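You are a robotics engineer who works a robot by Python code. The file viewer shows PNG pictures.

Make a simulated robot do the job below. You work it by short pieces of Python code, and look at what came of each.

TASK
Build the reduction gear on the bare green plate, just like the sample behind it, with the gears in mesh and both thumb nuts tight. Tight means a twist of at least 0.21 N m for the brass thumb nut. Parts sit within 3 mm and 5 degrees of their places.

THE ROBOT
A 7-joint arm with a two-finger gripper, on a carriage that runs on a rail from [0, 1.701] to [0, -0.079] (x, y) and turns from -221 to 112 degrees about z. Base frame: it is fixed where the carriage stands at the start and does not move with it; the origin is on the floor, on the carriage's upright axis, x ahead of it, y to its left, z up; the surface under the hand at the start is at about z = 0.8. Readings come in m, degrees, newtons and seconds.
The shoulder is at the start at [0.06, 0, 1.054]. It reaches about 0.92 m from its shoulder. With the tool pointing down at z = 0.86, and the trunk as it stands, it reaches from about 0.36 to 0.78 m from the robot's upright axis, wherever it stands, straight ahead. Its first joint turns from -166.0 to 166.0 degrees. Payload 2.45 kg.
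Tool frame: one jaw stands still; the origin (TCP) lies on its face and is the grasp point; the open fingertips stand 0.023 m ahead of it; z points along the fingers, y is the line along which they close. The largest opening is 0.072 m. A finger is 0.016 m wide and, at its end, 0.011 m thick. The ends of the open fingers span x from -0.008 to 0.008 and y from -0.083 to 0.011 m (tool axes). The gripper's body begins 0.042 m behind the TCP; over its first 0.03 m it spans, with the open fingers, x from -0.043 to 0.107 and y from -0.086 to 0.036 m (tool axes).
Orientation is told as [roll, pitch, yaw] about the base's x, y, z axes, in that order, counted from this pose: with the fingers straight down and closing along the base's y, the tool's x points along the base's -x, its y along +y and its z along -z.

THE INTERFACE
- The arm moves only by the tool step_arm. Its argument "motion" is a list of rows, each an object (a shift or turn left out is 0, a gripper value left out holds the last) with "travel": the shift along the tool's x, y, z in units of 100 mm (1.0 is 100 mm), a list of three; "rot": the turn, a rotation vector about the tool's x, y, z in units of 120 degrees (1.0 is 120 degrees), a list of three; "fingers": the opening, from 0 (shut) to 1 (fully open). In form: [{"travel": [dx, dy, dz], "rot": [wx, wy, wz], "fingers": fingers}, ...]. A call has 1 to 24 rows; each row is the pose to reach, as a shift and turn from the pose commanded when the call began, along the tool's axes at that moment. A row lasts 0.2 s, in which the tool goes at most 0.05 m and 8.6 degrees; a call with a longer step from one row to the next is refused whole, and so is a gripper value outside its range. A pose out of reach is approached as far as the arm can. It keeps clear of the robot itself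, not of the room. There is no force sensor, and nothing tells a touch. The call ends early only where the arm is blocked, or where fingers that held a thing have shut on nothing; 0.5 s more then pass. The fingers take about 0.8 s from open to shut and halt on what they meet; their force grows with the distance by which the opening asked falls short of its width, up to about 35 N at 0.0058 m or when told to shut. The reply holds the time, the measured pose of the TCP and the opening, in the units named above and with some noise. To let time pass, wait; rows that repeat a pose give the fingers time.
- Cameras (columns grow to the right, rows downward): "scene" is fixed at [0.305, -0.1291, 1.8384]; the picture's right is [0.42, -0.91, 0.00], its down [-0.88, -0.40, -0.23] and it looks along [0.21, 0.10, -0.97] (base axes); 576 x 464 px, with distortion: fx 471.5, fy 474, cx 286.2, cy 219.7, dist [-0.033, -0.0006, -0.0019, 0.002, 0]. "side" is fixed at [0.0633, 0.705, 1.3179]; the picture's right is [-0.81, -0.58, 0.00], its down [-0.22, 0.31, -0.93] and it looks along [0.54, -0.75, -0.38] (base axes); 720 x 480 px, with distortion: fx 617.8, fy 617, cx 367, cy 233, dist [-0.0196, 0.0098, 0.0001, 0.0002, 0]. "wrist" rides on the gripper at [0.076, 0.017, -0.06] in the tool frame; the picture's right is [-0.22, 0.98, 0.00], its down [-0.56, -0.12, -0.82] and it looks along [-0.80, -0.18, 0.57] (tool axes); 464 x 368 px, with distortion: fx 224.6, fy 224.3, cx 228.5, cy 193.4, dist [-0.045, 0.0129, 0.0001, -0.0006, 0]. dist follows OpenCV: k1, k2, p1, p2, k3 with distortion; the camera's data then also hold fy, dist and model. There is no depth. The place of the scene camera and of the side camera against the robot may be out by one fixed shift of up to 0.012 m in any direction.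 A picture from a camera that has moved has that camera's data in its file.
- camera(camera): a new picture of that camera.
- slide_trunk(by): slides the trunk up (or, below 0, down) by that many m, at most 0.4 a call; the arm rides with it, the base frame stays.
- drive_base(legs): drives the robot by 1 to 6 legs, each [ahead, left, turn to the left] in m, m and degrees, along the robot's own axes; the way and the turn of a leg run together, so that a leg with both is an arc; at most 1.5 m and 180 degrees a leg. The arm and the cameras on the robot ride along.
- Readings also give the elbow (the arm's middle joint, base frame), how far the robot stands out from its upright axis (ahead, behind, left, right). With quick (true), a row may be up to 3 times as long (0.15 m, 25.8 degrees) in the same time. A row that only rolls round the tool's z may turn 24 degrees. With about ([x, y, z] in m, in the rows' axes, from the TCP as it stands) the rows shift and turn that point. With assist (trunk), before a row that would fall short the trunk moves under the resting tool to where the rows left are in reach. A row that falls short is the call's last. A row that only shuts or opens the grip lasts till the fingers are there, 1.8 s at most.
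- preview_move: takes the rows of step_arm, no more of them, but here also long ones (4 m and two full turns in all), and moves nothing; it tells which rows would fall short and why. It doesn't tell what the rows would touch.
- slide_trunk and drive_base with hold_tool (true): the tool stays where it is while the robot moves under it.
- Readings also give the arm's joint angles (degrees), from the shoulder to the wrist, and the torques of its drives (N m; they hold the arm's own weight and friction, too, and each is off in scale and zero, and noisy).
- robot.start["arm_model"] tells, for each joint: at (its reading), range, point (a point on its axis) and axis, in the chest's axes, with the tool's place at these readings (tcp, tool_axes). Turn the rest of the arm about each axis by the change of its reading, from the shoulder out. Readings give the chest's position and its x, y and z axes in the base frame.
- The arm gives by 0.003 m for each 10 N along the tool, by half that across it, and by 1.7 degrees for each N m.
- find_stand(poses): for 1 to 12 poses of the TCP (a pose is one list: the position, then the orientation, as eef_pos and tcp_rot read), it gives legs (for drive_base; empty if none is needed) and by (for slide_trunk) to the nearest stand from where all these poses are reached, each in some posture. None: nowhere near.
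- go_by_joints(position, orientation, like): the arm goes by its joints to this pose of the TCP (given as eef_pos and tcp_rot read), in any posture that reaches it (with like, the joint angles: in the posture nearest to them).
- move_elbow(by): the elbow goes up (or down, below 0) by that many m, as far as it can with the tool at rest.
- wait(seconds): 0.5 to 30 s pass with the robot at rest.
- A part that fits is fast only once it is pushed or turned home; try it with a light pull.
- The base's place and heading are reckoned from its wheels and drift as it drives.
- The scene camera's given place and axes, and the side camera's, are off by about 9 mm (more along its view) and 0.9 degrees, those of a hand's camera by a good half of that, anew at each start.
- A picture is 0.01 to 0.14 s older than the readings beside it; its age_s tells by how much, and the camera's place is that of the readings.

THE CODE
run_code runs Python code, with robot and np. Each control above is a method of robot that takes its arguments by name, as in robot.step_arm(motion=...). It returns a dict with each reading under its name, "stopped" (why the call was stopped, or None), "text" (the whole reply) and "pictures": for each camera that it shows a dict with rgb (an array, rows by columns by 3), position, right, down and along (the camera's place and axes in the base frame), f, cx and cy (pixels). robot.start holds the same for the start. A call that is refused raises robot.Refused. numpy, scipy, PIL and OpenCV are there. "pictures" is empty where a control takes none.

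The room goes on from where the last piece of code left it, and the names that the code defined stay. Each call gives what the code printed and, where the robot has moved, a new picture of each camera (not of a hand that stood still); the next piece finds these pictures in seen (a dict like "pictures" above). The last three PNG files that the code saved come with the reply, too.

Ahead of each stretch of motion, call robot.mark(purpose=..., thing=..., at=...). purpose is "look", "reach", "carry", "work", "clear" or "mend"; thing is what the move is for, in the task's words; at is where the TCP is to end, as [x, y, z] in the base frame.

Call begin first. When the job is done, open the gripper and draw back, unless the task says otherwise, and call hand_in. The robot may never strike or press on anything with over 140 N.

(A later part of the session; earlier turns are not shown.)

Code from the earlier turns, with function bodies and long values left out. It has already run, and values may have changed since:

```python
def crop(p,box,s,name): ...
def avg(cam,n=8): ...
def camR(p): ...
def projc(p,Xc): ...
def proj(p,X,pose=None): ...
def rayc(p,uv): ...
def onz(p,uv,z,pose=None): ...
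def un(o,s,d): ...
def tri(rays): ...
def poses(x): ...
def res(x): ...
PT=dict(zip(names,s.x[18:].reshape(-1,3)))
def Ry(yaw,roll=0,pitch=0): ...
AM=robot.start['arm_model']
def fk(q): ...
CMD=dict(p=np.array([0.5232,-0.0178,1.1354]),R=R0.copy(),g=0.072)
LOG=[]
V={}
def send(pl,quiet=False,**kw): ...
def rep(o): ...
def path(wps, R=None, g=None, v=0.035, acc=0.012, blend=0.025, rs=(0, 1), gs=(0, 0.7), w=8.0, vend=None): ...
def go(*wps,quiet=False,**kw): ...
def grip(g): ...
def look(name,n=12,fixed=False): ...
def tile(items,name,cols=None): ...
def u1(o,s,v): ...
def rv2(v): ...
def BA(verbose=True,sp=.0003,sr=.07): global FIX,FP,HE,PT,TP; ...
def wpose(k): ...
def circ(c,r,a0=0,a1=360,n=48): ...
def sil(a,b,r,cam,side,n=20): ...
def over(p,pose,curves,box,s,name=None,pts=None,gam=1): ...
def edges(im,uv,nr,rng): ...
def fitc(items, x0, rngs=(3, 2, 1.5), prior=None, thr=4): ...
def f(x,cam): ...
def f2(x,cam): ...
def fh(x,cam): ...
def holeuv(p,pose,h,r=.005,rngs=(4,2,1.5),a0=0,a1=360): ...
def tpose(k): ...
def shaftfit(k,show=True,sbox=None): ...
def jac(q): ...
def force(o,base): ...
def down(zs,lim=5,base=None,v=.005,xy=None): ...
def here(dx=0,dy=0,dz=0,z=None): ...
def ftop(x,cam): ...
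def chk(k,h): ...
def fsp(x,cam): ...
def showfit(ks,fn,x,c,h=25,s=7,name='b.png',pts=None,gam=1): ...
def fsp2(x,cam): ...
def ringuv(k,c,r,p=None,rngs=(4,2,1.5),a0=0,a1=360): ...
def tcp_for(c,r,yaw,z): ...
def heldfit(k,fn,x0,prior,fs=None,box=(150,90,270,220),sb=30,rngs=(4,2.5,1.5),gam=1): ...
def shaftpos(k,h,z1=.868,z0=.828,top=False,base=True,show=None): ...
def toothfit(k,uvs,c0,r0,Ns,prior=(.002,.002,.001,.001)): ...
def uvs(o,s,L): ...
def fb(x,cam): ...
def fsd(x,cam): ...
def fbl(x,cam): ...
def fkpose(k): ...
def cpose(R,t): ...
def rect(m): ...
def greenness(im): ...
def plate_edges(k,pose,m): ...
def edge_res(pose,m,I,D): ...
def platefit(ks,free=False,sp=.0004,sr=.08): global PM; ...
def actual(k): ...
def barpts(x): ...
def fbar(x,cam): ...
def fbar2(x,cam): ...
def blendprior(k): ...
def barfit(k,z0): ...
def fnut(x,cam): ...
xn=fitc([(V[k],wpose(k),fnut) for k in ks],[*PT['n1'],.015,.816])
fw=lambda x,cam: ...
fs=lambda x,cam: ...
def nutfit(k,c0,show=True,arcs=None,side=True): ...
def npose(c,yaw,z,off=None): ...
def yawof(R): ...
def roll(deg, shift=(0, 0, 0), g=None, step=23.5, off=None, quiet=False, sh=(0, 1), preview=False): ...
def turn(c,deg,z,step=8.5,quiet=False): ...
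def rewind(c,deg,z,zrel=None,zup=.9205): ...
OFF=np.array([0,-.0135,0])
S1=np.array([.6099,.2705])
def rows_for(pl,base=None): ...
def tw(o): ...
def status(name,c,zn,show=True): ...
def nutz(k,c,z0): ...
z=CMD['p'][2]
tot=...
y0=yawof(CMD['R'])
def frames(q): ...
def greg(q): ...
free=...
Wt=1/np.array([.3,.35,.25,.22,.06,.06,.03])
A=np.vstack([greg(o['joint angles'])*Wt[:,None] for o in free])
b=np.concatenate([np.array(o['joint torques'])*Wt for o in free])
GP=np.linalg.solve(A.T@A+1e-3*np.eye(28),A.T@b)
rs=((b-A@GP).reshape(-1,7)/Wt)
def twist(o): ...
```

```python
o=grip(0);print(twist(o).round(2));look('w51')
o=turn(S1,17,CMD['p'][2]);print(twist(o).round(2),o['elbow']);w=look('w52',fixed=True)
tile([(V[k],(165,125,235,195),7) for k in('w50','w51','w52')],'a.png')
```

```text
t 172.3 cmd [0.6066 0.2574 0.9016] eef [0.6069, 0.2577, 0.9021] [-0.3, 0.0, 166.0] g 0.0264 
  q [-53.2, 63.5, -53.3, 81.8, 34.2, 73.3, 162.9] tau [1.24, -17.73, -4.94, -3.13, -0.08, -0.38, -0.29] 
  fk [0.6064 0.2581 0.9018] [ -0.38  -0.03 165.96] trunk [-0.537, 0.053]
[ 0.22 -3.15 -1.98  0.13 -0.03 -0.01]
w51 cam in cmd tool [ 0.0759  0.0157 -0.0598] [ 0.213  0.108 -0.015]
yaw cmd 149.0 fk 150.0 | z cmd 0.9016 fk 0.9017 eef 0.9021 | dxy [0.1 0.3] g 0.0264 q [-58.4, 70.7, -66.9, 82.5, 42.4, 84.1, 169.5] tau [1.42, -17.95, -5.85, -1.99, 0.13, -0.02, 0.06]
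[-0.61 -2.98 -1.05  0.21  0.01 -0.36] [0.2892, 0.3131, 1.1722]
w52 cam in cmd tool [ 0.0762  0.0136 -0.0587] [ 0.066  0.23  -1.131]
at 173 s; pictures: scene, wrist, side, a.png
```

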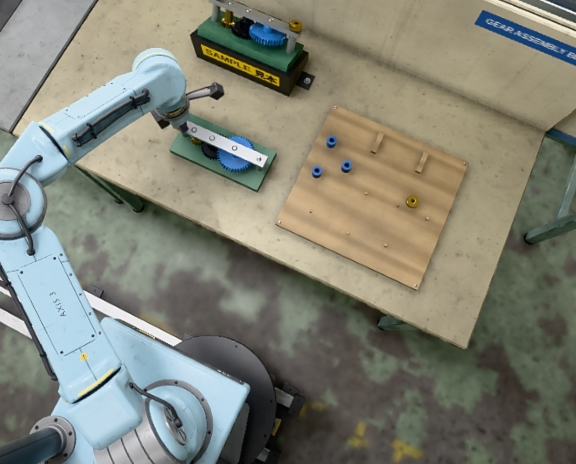

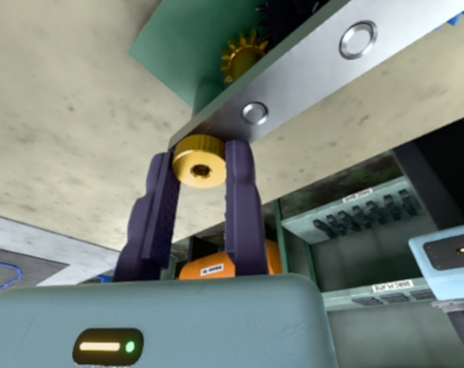

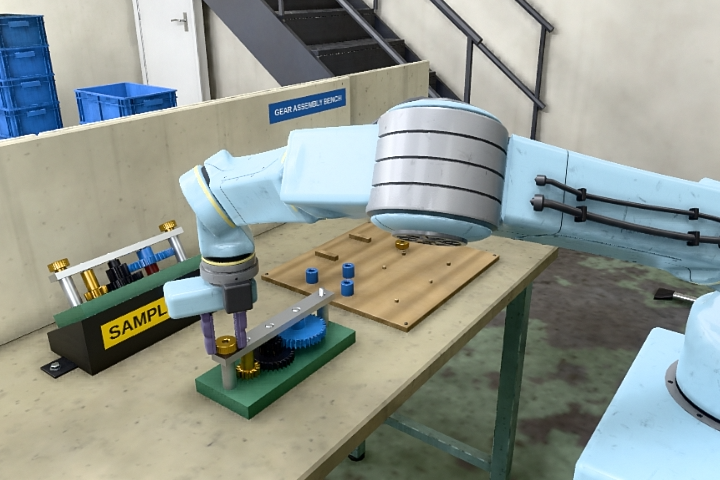

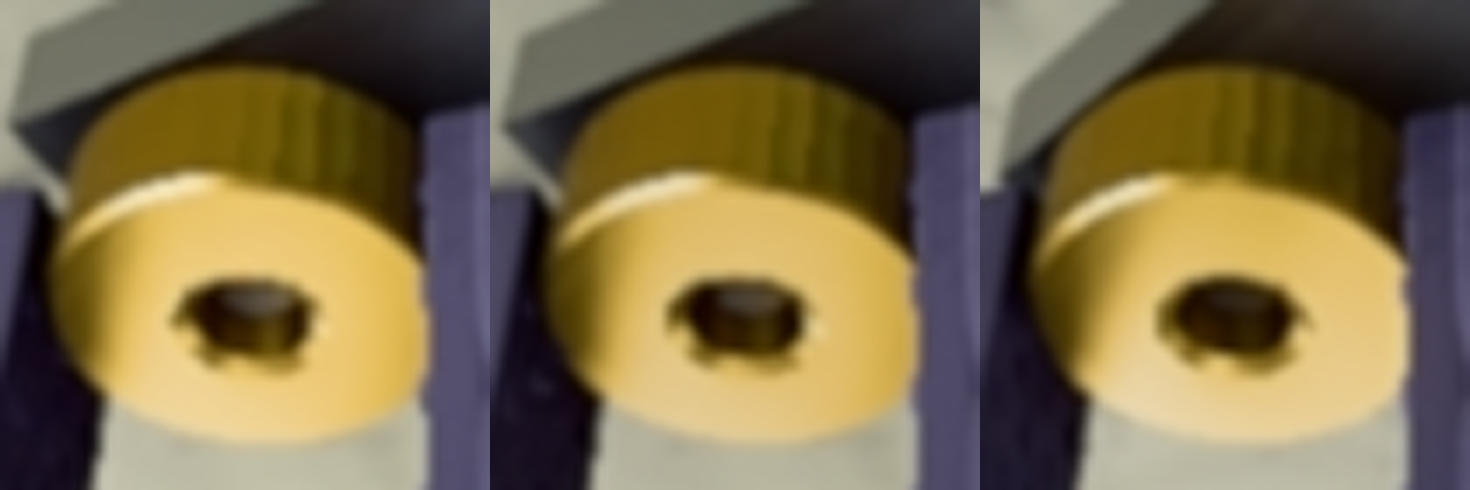

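```python
print([l['out']['time'] for l in LOG[-4:]],LOG[-1]['out']['tcp_rot'],LOG[-1]['out']['text'][:400])
def wait(s=.5):
    o=robot.wait(seconds=s);LOG.append(dict(cmd=dict(CMD),out={k:v for k,v in o.items() if k!='pictures'}));rep(o);return o
o=wait();print(twist(o).round(2))
```

```text
[170.7, 171.8, 172.3, 173.1] [-0.2, 0.2, 150.1] time: 173.1
eef_pos: [0.6017, 0.2589, 0.9021]
tcp_rot: [-0.2, 0.2, 150.1]
gripper_width: 0.0264
joint angles: [-58.4, 70.7, -66.9, 82.5, 42.4, 84.1, 169.5]
joint torques: [1.42, -17.95, -5.85, -1.99, 0.13, -0.02, 0.06]
elbow: [0.2892, 0.3131, 1.1722]
joints allow a turn about the tool's z of: [50.0, -360.0]
trunk travel left (down, up): [-0.537, 0.053]
robot x, y, heading: [0.001, 0.0013, -0.1]
st
t 173.6 cmd [0.6029 0.2589 0.9016] eef [0.6016, 0.2589, 0.9021] [-0.1, 0.2, 149.9] g 0.0264 
  q [-58.5, 70.8, -67.0, 82.5, 42.4, 84.2, 169.7] tau [1.49, -17.52, -5.31, -1.91, -0.12, 0.02, 0.0] 
  fk [0.6026 0.2597 0.9013] [ -0.05   0.18 149.84] trunk [-0.537, 0.053]
[-1.34 -3.25 -1.68  0.11  0.09 -0.3 ]
at 174 s; pictures: scene, wrist, side
```

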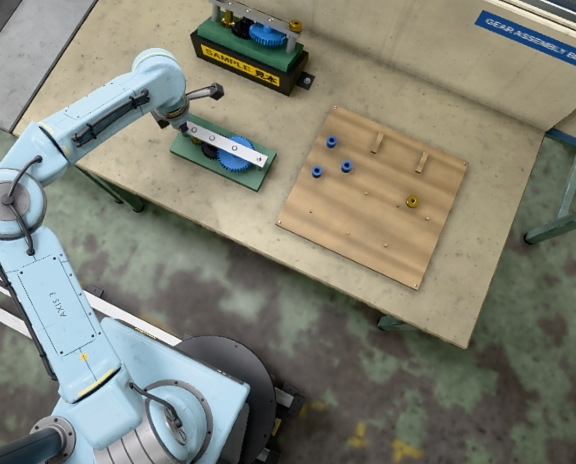

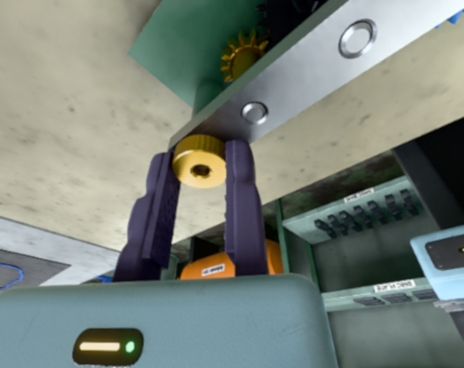

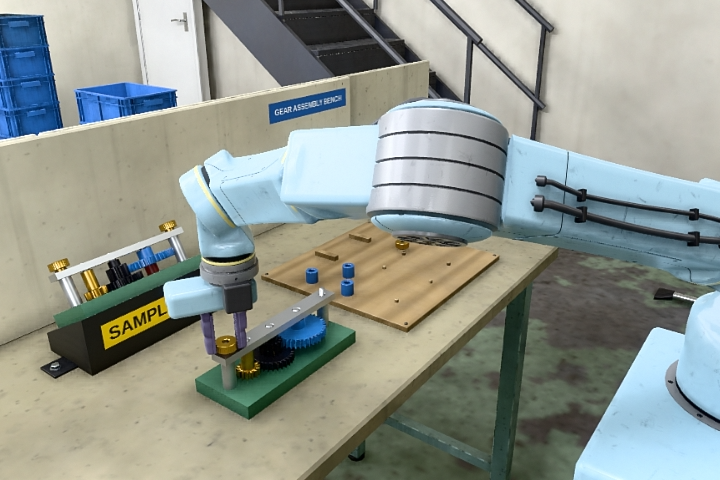

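```python
robot.mark(purpose='clear',thing='first thumb nut',at=here(z=.93).tolist())
o=grip(.036);print(twist(o).round(2));w=look('w53',fixed=True);print(nutz('w53',S1,.889))
x2=fitc([(V['w41'],wpose('w41'),fnut)],[*PT['n2'][:2],*xn[2:]],prior=[.003,.003,.0001,.0001,.0001],rngs=(4,3,1.5));print(x2,PT['n2'])
c=PT['n2'][:2];Y2=-25;y0=yawof(CMD['R'])-360
A=npose(S1,y0,0,OFF+[0,-.0018,0])[:2];T=tcp_for(c,.017,Y2,0)[:2]
pl=[(np.r_[A,.908],Ry(y0),None),(np.r_[A,.922],Ry(y0),None)]
for i in range(1,23):
    u=i/22;s=u*u*(3-2*u)*.8+u*.2
    zz=np.interp(i,[0,1,2,3,13,16,19,21,22],[.922,.932,.938,.94,.94,.925,.895,.876,.871])
    pl.append((np.r_[A+(T-A)*s,zz],Ry(y0+(Y2-y0)*u),None))
print((Y2-y0)/22,[(p[1].round(3),p[2].round(3)) for p,R,g in pl[12:]])
pv=robot.preview_move(motion=rows_for(pl))['text'];assert 'every row' in pv,pv
robot.mark(purpose='reach',thing='second thumb nut',at=tcp_for(c,.0144,Y2,.8374).tolist())
send(pl);w=look('w54',fixed=True)
x=fitc([(w,wpose('w54'),fnut)],[*c,*xn[2:]],prior=[.003,.003,.0001,.0001,.0001],rngs=(4,3,1.5));print(x,fitc.rms)
over(w,wpose('w54'),fnut(x,wpose('w54')[1]),(100,50,350,250),5,'a.png',pts=fitc.pts[0]);crop(w['side'],(195,275,355,405),8,'c.png')
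```

```text
t 174.1 cmd [0.6029 0.2589 0.9016] eef [0.6038, 0.258, 0.9001] [-0.1, 0.2, 148.8] g 0.0364 
  q [-58.4, 71.0, -67.2, 82.6, 42.6, 84.3, 170.4] tau [-0.83, -18.36, -5.74, -3.15, 0.33, 0.1, -0.31] 
  fk [0.6032 0.2576 0.9004] [ -0.01   0.2  148.78] trunk [-0.537, 0.053]
[-1.47 -0.46  0.22  0.08 -0.02 -0.01]
w53 cam in cmd tool [ 0.0774  0.018  -0.0581] [0.072 0.279 0.183]
0.8891500650083639
[ 0.6851 -0.2592  0.8254  0.0139  0.8148] [ 0.6848 -0.2589  0.8252]
8.454545454545457 [(np.float64(0.007), np.float64(0.94)), (np.float64(-0.025), np.float64(0.94)), (np.float64(-0.056), np.float64(0.94)), (np.float64(-0.087), np.float64(0.935)), (np.float64(-0.116), np.float64(0.93)), (np.float64(-0.143), np.float64(0.925)), (np.float64(-0.168), np.float64(0.915)), (np.float64(-0.19), np.float64(0.905)), (np.float64(-0.21), np.float64(0.895)), (np.float64(-0.225), np.float64(0.886)), (np.float64(-0.237), np.float64(0.876)), (np.float64(-0.243), np.float64(0.871))]
t 179.4 cmd [ 0.692  -0.2435  0.871 ] eef [0.6914, -0.2439, 0.8713] [0.2, 0.0, -25.1] g 0.0364 
  q [13.2, 65.7, -18.7, 57.8, 1.1, 69.6, -26.0] tau [-0.38, -21.7, -1.12, -6.25, 0.15, -0.14, -0.24] 
  fk [ 0.6923 -0.2434  0.8716] [  0.33  -0.06 -24.96] trunk [-0.537, 0.053]
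w54 cam in cmd tool [ 0.0766  0.0162 -0.0613] [-0.354  0.088  0.095]
[ 0.6843 -0.2584  0.8254  0.0138  0.8148] 0.29670445030230014
at 179 s; pictures: scene, wrist, side, a.png, c.png
```

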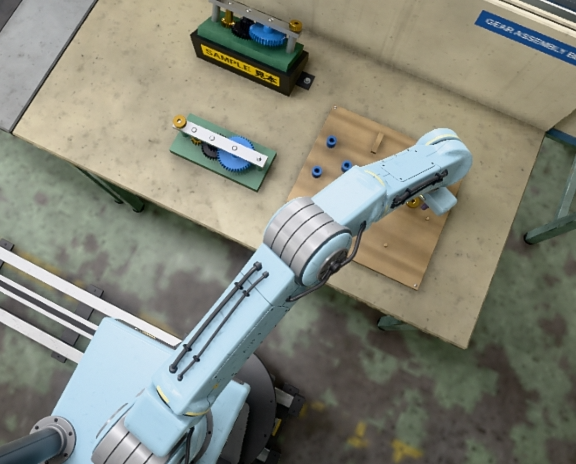

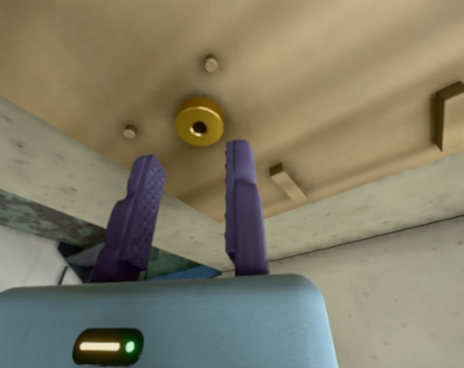

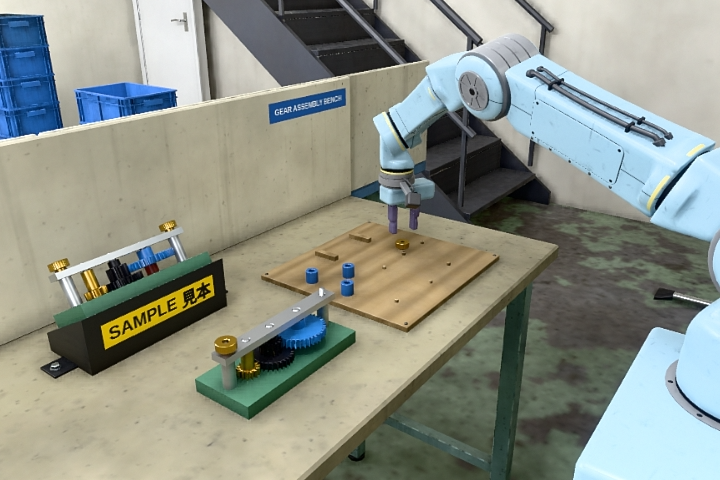

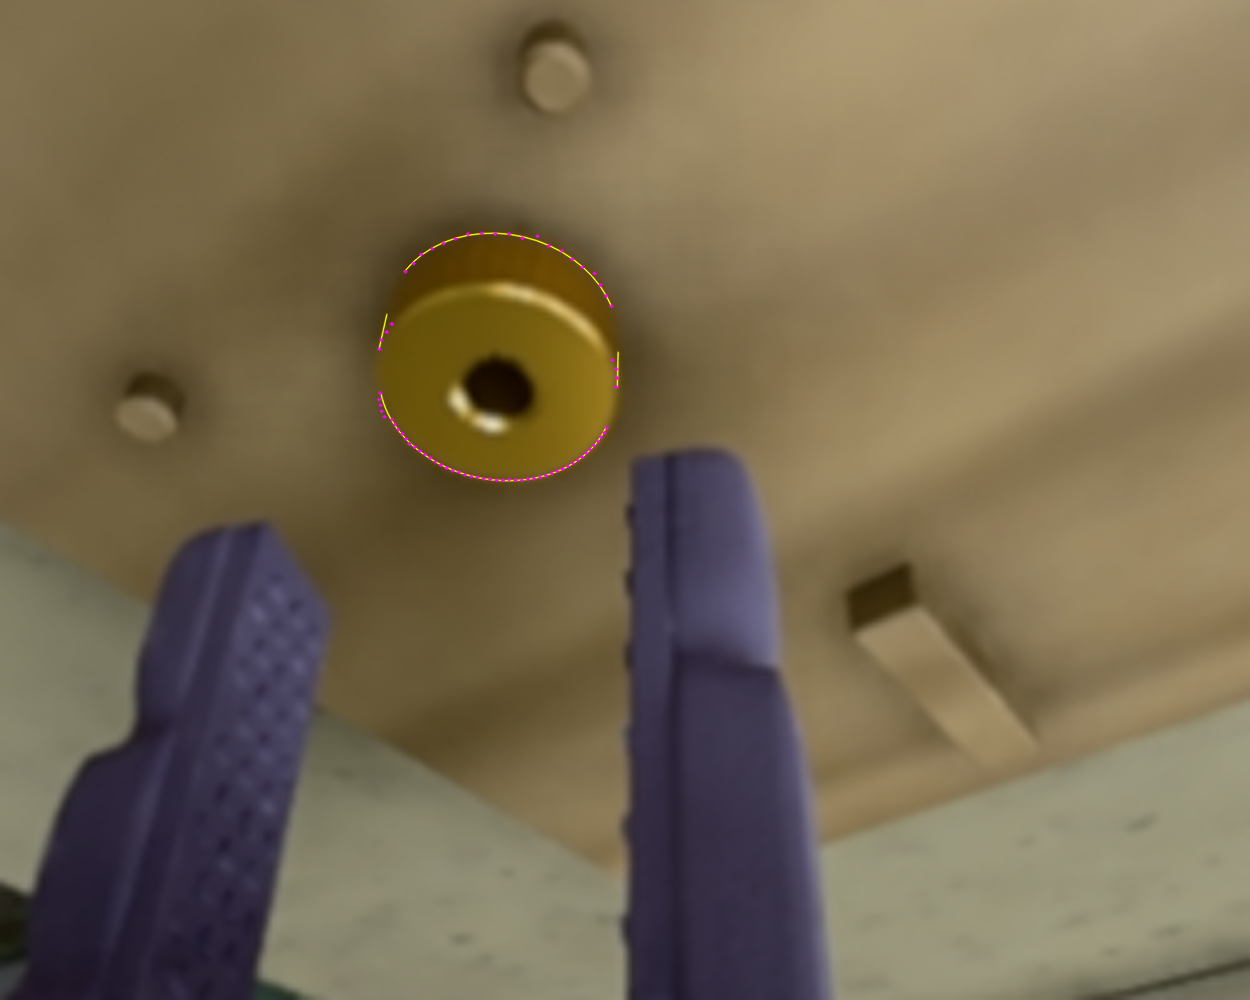

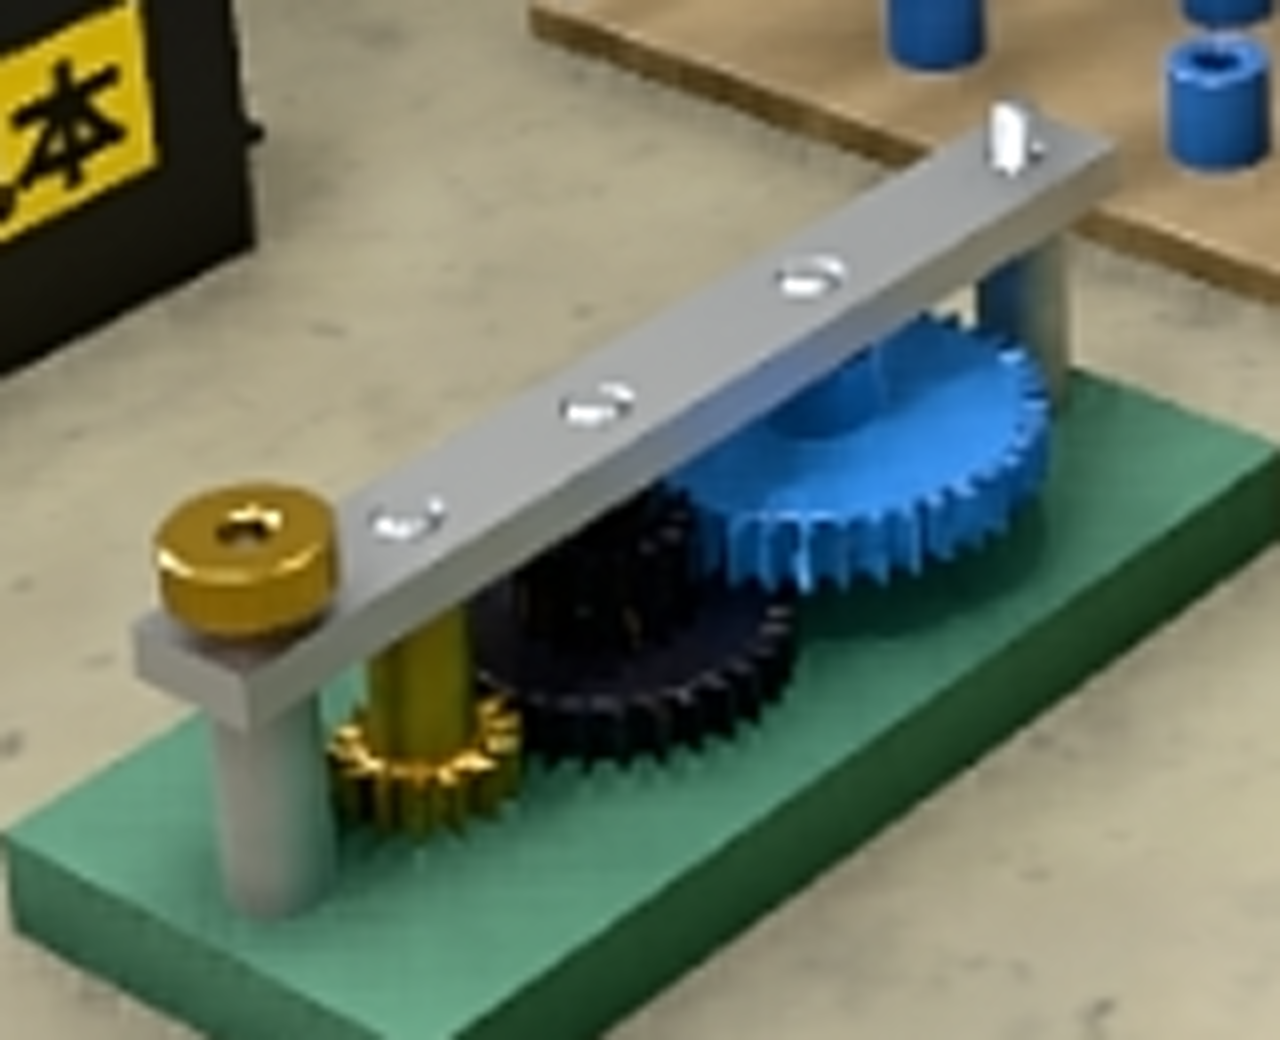

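```python
c=np.array([.6846,-.2586])
go(tcp_for(c,.016,Y2,.85),tcp_for(c,.0143,Y2,.8374),v=.012)
o=grip(0);w=look('g10');assert .025<o['gripper_width']<.030
S2=PT['u2'][:2]+[.0002,-.0001];YB=171
A=CMD['p'][:2].copy();T=npose(S2,YB,0)[:2];pl=[(np.r_[A,.846],Ry(Y2),None)]
for i in range(1,24):
    u=i/23;v=min(1,i/22);s=v*v*(3-2*v)
    zz=np.interp(i,[0,2,5,9,13,20,22,23],[.846,.868,.895,.92,.932,.932,.926,.921])
    pl.append((np.r_[A+(T-A)*s,zz],Ry(Y2+(YB-Y2)*u),None))
pv=robot.preview_move(motion=rows_for(pl))['text'];assert 'every row' in pv,pv
robot.mark(purpose='carry',thing='second thumb nut',at=[*T,0.907])
send(pl);w=look('w55',fixed=True);platefit(['w55'])
x=nutfit('w55',[*S2,.9085]);print((x-PT['t2'])*1e3)
over(w,wpose('w55'),[circ(PT['t2'],.003),circ([*PT['h3'][:2],.874],.0062),circ([*PT['h2'][:2],.874],.0062),circ([*PT['u2'][:2],.874],.0052)],(0,0,320,220),4,'b.png');
```

```text
t 180.7 cmd [ 0.6906 -0.2456  0.8374] eef [0.6899, -0.246, 0.8372] [0.3, 0.0, -25.2] g 0.0364 
  q [13.7, 68.6, -18.0, 57.8, 2.6, 66.1, -25.0] tau [-0.63, -22.33, -0.79, -6.21, 0.17, -0.19, -0.27] 
  fk [ 0.6902 -0.2454  0.8366] [  0.33   0.02 -25.26] trunk [-0.537, 0.053]
t 181.4 cmd [ 0.6906 -0.2456  0.8374] eef [0.6898, -0.2461, 0.8374] [0.3, 0.0, -24.8] g 0.0265 
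  q [13.7, 68.5, -17.9, 57.8, 2.5, 66.0, -25.4] tau [-0.63, -21.67, -1.03, -6.12, 0.12, 0.01, -0.35] 
  fk [ 0.6909 -0.2451  0.8376] [  0.32  -0.13 -24.72] trunk [-0.537, 0.053]
g10 cam in cmd tool [ 0.0758  0.0168 -0.0586] [-0.366  0.075 -0.162]
t 186.7 cmd [0.608  0.0678 0.921 ] eef [0.6088, 0.0669, 0.9198] [0.0, -0.1, 170.9] g 0.026 
  q [10.4, 47.0, 27.0, 94.4, -41.7, 53.0, -155.8] tau [-0.84, -17.8, 3.2, -5.5, 0.32, -0.21, -0.29] 
  fk [0.6089 0.0676 0.9208] [ -0.03  -0.07 170.8 ] trunk [-0.537, 0.053]
w55 cam in cmd tool [ 0.078   0.0172 -0.0583] [0.027 0.016 0.112]
w55 [21  6  5  3] rms 0.37 vs fk [-0.03  0.02 -0.01] [-0.2   1.5  -0.15] vs cmd [ 0.01  0.09 -0.21] [ 0.77  1.31 -0.3 ]
nut [0.6102 0.0821 0.9085] in hand [  0.62 -13.11 -12.18] 0.37
[ 0.3232  0.9396 23.7067]
at 187 s; pictures: scene, wrist, side, a.png, b.png
```

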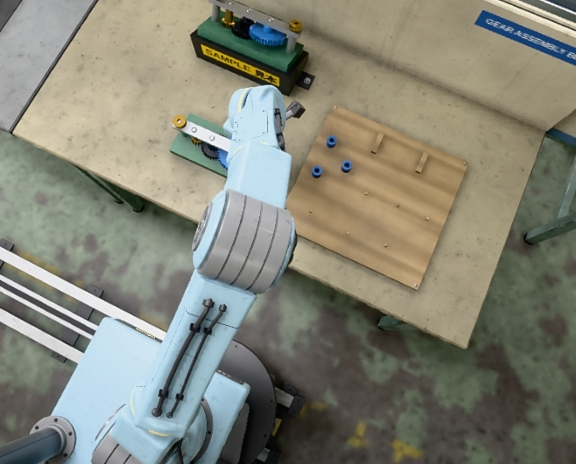

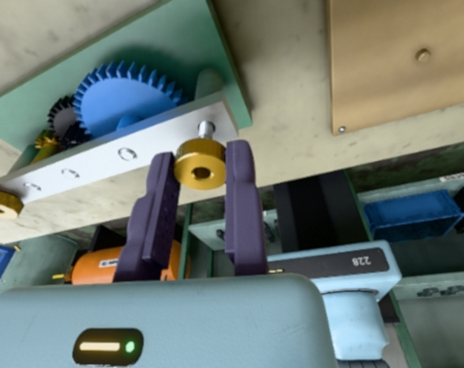

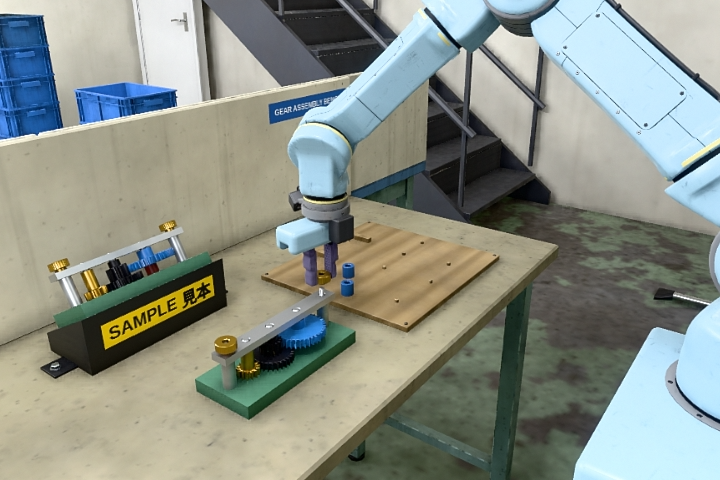

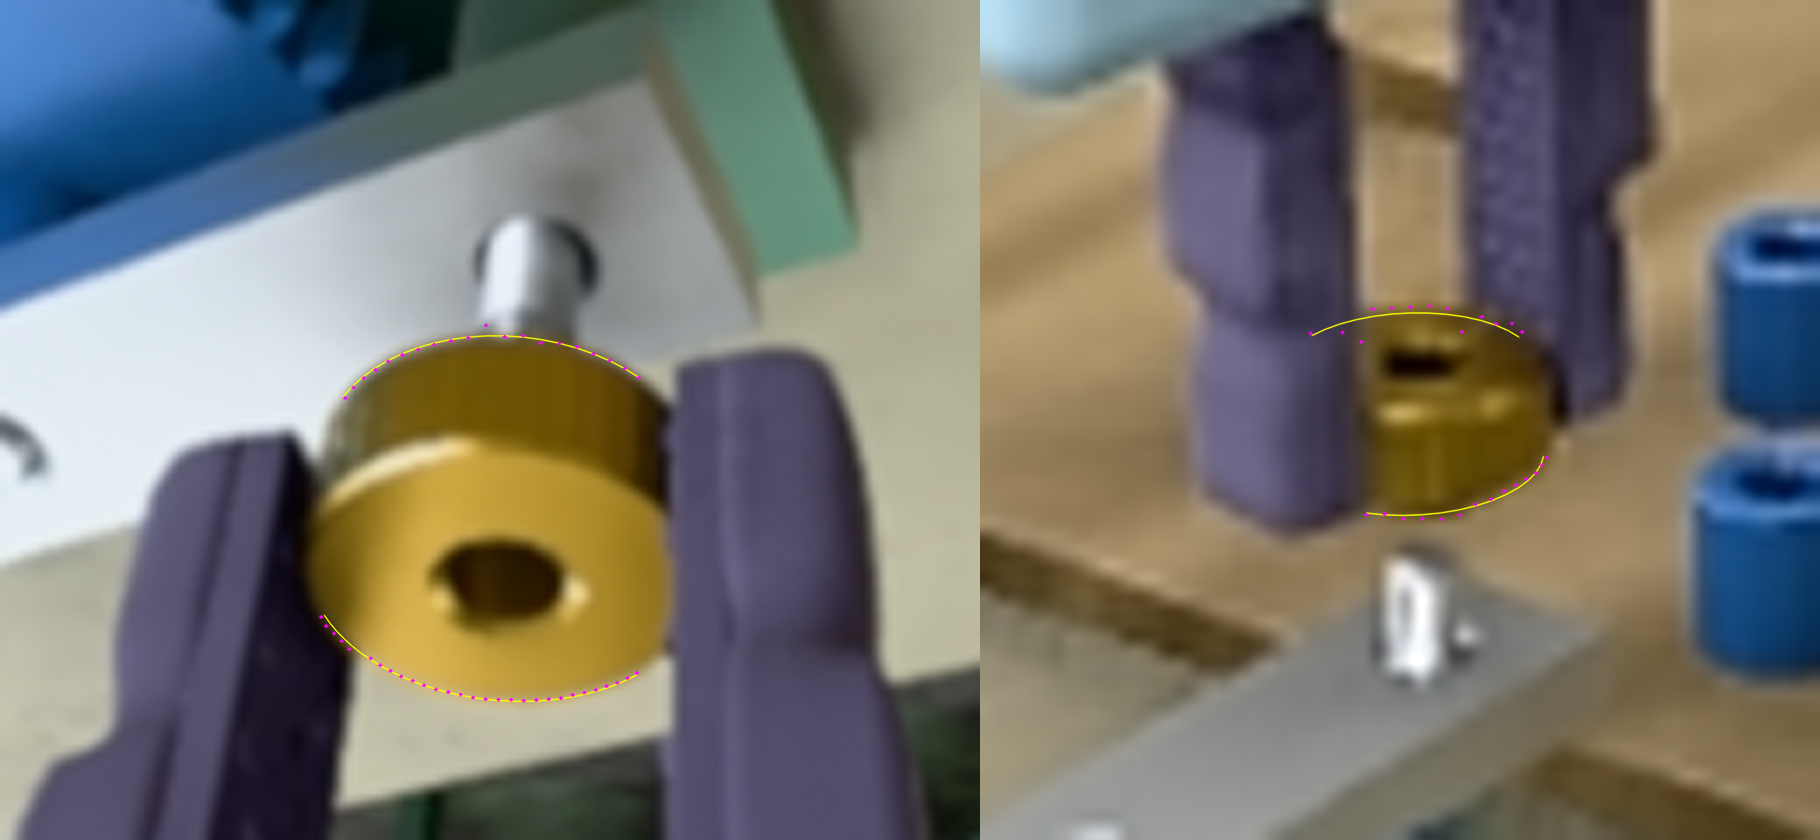

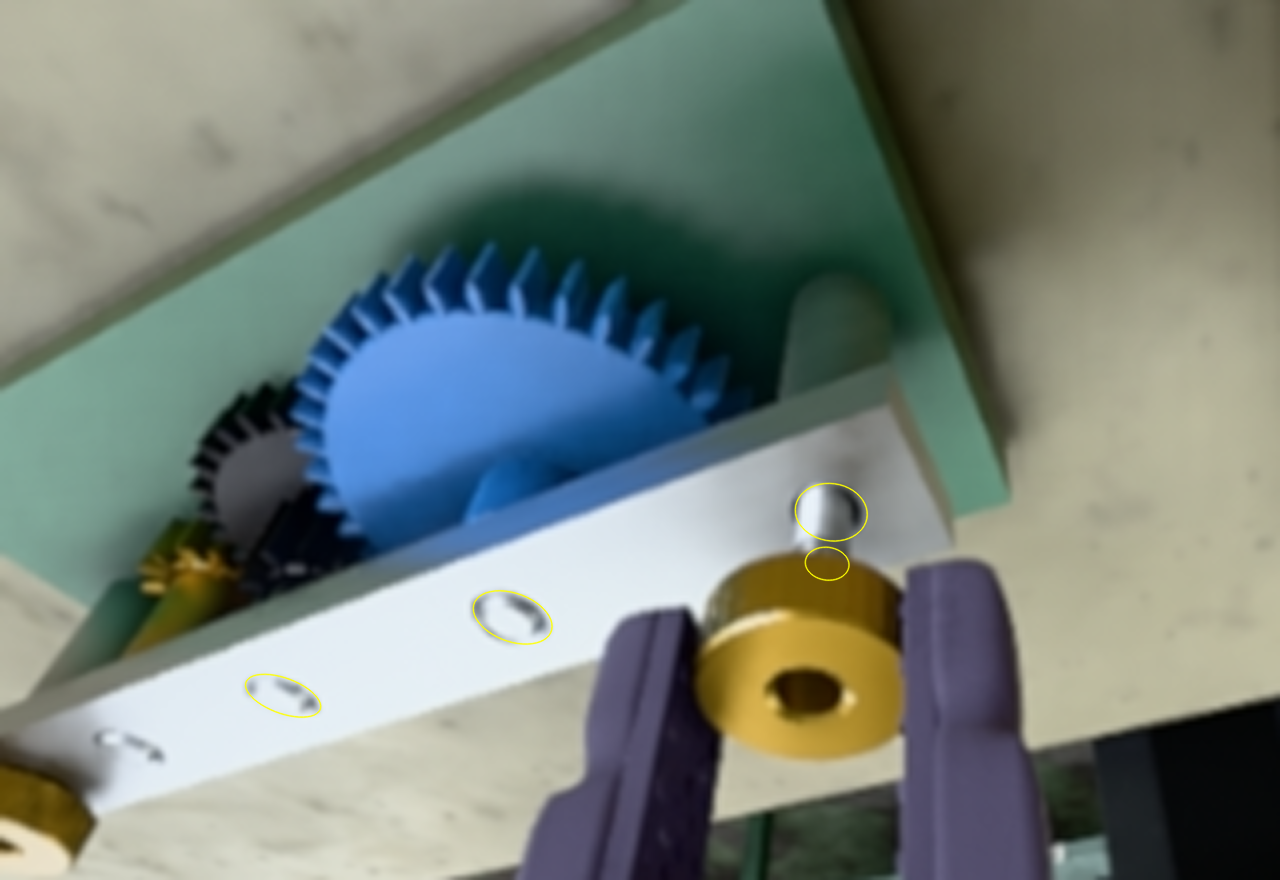

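```python
OFF=np.array([.0004,-.0133,0]);S2=PT['u2'][:2].copy()
go(npose(S2,180,.9145),npose(S2,180,.9045),R=Ry(180),rs=(0,.35),v=.004)
print(twist(LOG[-1]['out']).round(2))
w=look('w56',fixed=True);TP['w56']=fkpose('w56');FIX['w56']=cpose(*TP['w56'])
x=nutfit('w56',[*S2,.8945]);print((x-PT['t2'])*1e3)
```

```text
t 188.1 cmd [0.6103 0.0679 0.9045] eef [0.6096, 0.0678, 0.9067] [0.1, 0.0, 179.8] g 0.026 
  q [11.0, 49.0, 28.2, 94.2, -44.3, 52.1, -162.6] tau [0.1, -16.37, 3.21, -4.46, 0.28, -0.37, -0.28] 
  fk [0.611  0.0681 0.9058] [   0.06   -0.01 -179.98] trunk [-0.537, 0.053]
[ 0.38 -0.08 -3.71  0.13 -0.09 -0.01]
w56 cam in cmd tool [ 0.0765  0.015  -0.0612] [-0.086  0.093 -0.021]
nut [0.6107 0.0811 0.8938] in hand [  0.22 -12.93 -12.06] 0.31
[ 0.8465 -0.1241  8.9503]
at 188 s; pictures: scene, wrist, side, a.png
```

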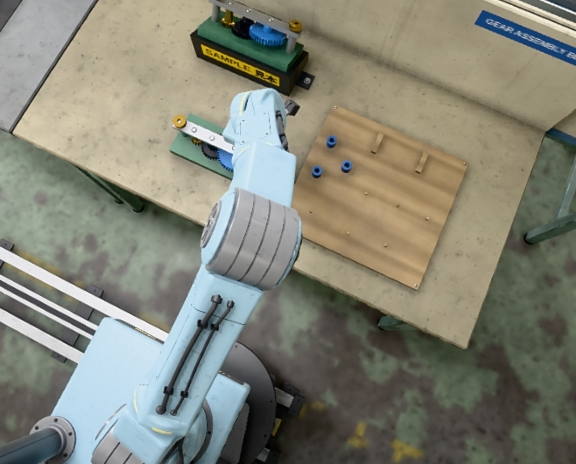

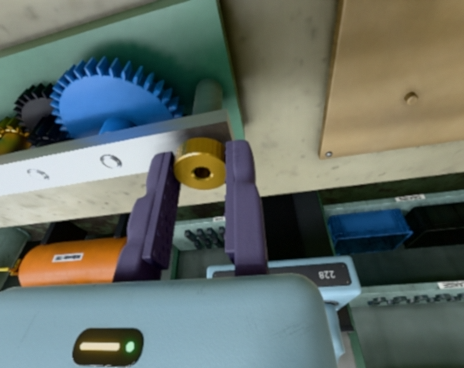

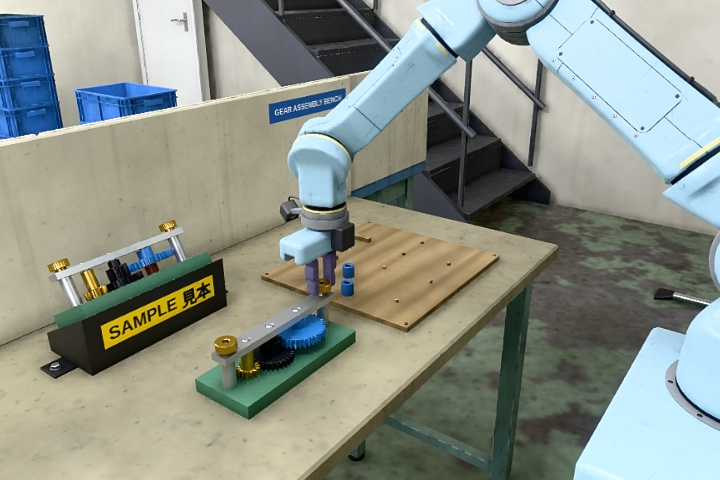

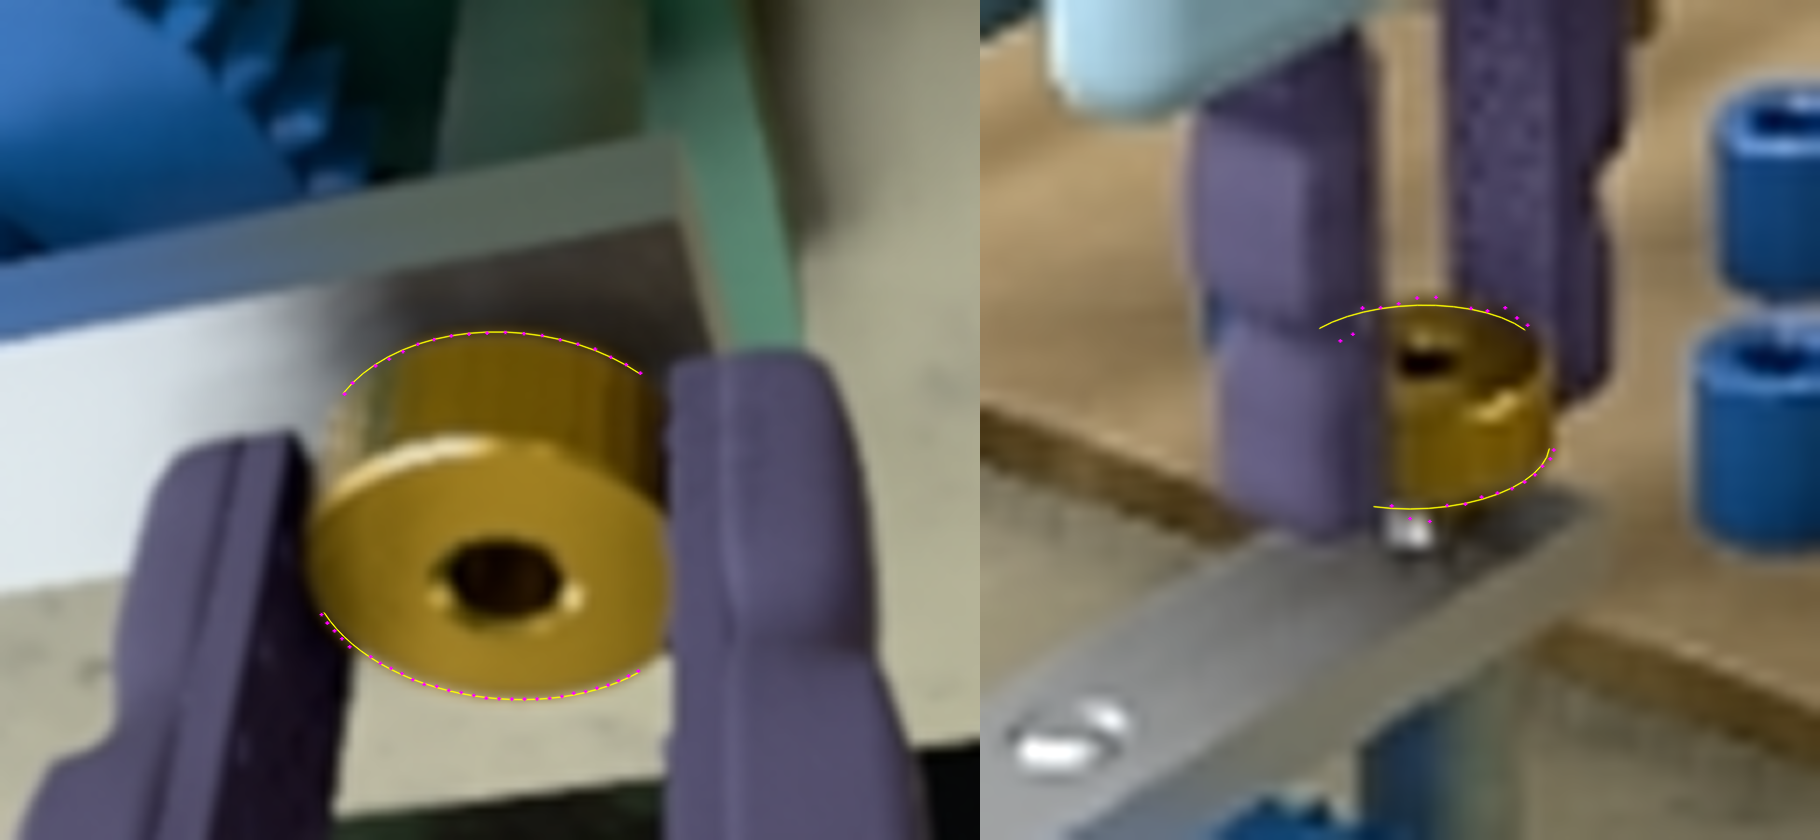

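```python
S2=np.array([.6101,.0811])
robot.mark(purpose='work',thing='second thumb nut',at=npose(S2,180-385,.904).tolist())
for zz in(.9038,.9035):
    o=turn(S2,192.5,zz);print(twist(o).round(2))
    if o['stopped'] or abs(tw(o))>.15: break
w=look('w57',fixed=True);TP['w57']=fkpose('w57');FIX['w57']=cpose(*TP['w57'])
x=nutfit('w57',[*S2,.893])
```

```text
yaw cmd -12.5 fk -12.2 | z cmd 0.9038 fk 0.9047 eef 0.9052 | dxy [ 0.1 -0.7] g 0.026 q [-22.3, 47.9, -19.8, 93.0, 8.6, 49.9, -8.4] tau [-1.39, -16.71, -0.67, -5.14, 0.18, -0.36, -0.28]
[ 1.54  1.16 -2.9  -0.16 -0.05 -0.03]
yaw cmd 155.0 fk 155.0 | z cmd 0.9035 fk 0.9050 eef 0.9060 | dxy [-0.  -0.2] g 0.026 q [-45.8, 68.9, -70.1, 95.6, 45.8, 82.3, 139.1] tau [-0.57, -16.13, -4.94, -2.27, 0.44, 0.01, -0.26]
[-1.21 -0.36 -2.76  0.11 -0.2  -0.06]
w57 cam in cmd tool [ 0.0757  0.0165 -0.0608] [-0.071  0.081 -0.013]
nut [0.6101 0.0804 0.8931] in hand [  0.15 -12.81 -11.87] 0.34
at 198 s; pictures: scene, wrist, side, a.png
```

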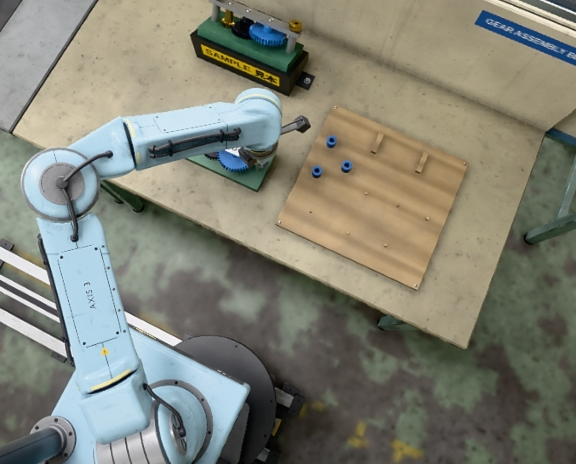

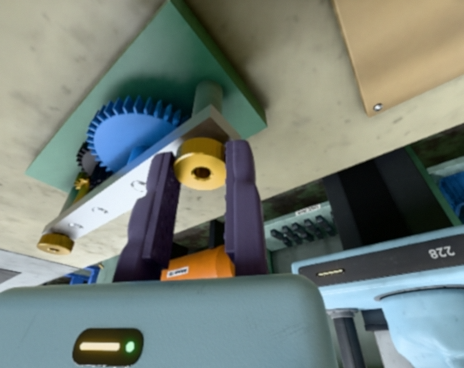

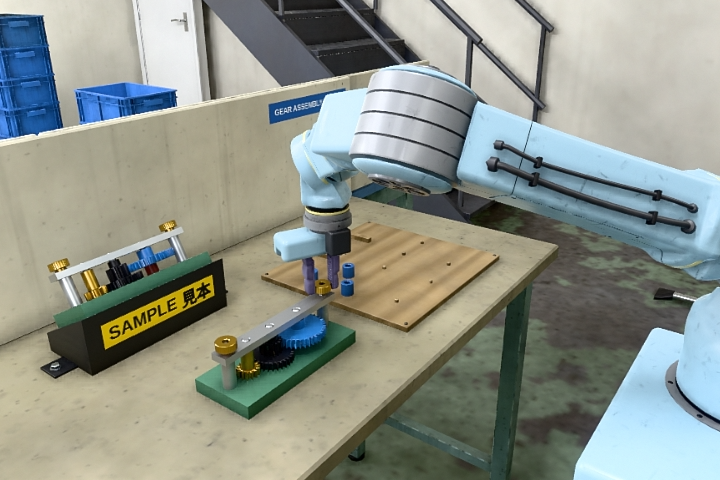

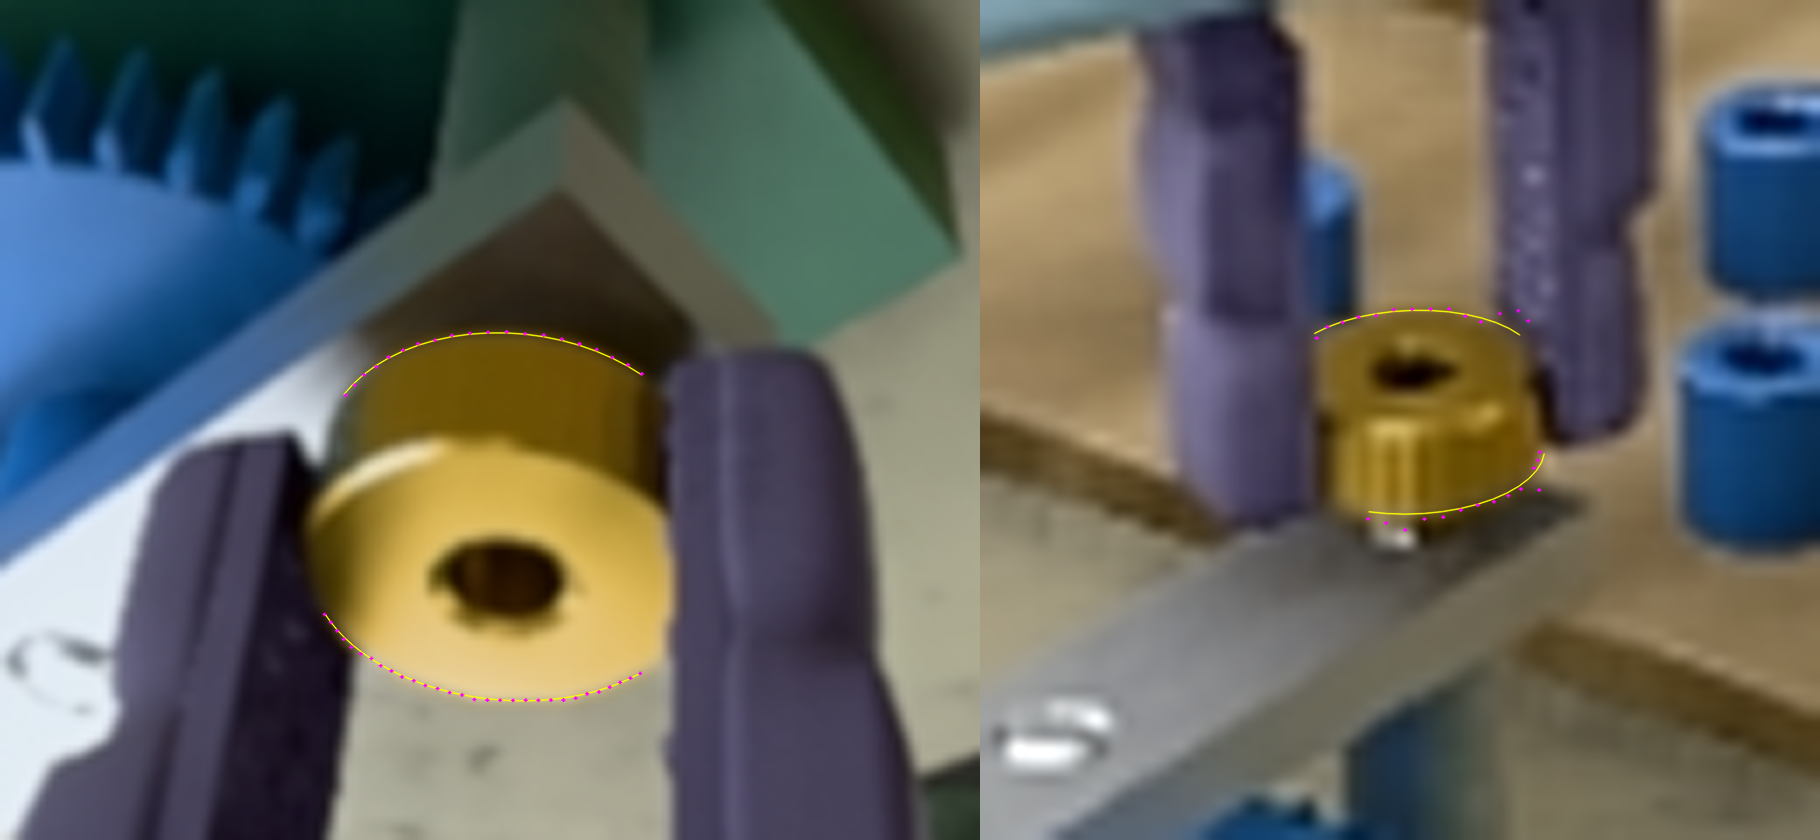

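```python
print(nutz('w57',S2,.893))
OFF=np.array([0,-.0135,0]);S2=np.array([.6101,.0809]);tot2=385
for j,z in enumerate((.9052,.9039)):
    o=rewind(S2,380,z);assert not o['stopped']
    o=grip(.025);assert o['gripper_width']>.0255
    for i in(1,2):
        o=turn(S2,190,z-.00066*i);tot2+=190
        assert not o['stopped'] and abs(tw(o))<.15
    k='w%d'%(58+j);look(k,fixed=True);print(k,tot2,nutz(k,S2,.8917-.0013*j))
TP[k]=fkpose(k);FIX[k]=cpose(*TP[k]);x=nutfit(k,[*S2,.8904])
```

```text
0.8933839758428527
t 203.4 cmd [0.6089 0.0672 0.9052] eef [0.6086, 0.0659, 0.9053] [0.0, -0.3, 174.9] g 0.0352 
  q [10.1, 48.4, 26.3, 94.6, -41.8, 51.4, -159.1] tau [-0.53, -17.98, 3.32, -5.11, 0.36, -0.1, -0.31] 
  fk [0.6085 0.0663 0.9057] [ -0.02  -0.36 174.86] trunk [-0.537, 0.053]
t 204.5 cmd [0.6089 0.0672 0.9052] eef [0.6086, 0.0662, 0.9053] [0.0, -0.3, 174.9] g 0.0272 
  q [10.0, 48.4, 26.3, 94.5, -41.8, 51.4, -159.0] tau [0.08, -17.47, 3.32, -5.13, 0.18, -0.06, -0.32] 
  fk [0.6091 0.0673 0.906 ] [ -0.05  -0.27 174.83] trunk [-0.537, 0.053]
yaw cmd -15.0 fk -15.2 | z cmd 0.9045 fk 0.9042 eef 0.9050 | dxy [0.1 0.2] g 0.0272 q [-23.1, 48.2, -21.0, 92.9, 9.9, 50.0, -6.4] tau [-0.16, -18.04, -1.31, -4.29, 0.05, 0.32, -0.33]
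yaw cmd 155.0 fk 154.8 | z cmd 0.9039 fk 0.9027 eef 0.9034 | dxy [-0.4 -0.2] g 0.0272 q [-45.9, 69.3, -70.3, 95.8, 46.2, 82.5, 138.9] tau [-1.16, -17.82, -6.0, -2.67, 0.56, 0.38, -0.29]
w58 cam in cmd tool [ 0.076   0.0178 -0.0578] [-0.014 -0.084  0.186]
w58 765 0.89178985305482
t 219.8 cmd [0.6089 0.0672 0.9039] eef [0.6089, 0.0667, 0.903] [-0.2, -0.2, 174.9] g 0.0349 
  q [10.3, 48.7, 26.6, 94.6, -42.2, 51.0, -158.6] tau [-0.99, -17.61, 4.08, -4.74, 0.37, -0.18, -0.31] 
  fk [0.6093 0.0666 0.9035] [ -0.17  -0.16 174.85] trunk [-0.537, 0.053]
t 220.5 cmd [0.6089 0.0672 0.9039] eef [0.6089, 0.067, 0.903] [-0.1, -0.2, 174.9] g 0.0269 
  q [10.2, 48.7, 26.6, 94.6, -42.2, 51.0, -158.6] tau [-0.07, -17.57, 3.46, -4.76, 0.25, -0.11, -0.29] 
  fk [0.6092 0.0675 0.9035] [ -0.17  -0.16 174.95] trunk [-0.537, 0.053]
yaw cmd -15.0 fk -15.0 | z cmd 0.9032 fk 0.9026 eef 0.9026 | dxy [ 0.2 -0.5] g 0.0269 q [-23.5, 48.6, -21.8, 92.7, 10.6, 50.5, -7.4] tau [0.21, -17.82, -1.03, -5.65, 0.16, -0.01, -0.32]
yaw cmd 155.0 fk 155.0 | z cmd 0.9026 fk 0.9021 eef 0.9032 | dxy [0.1 0.8] g 0.0269 q [-45.9, 69.3, -70.2, 95.8, 46.5, 82.4, 138.7] tau [-0.67, -17.69, -5.84, -2.64, 0.39, 0.14, -0.37]
w59 cam in cmd tool [ 0.0759  0.0168 -0.059 ] [0.037 0.148 0.064]
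w59 1145 0.8904340081096533
nut [0.6106 0.0812 0.8903] in hand [ -0.58 -13.22 -11.85] 0.23
at 230 s; pictures: scene, wrist, side, a.png
```

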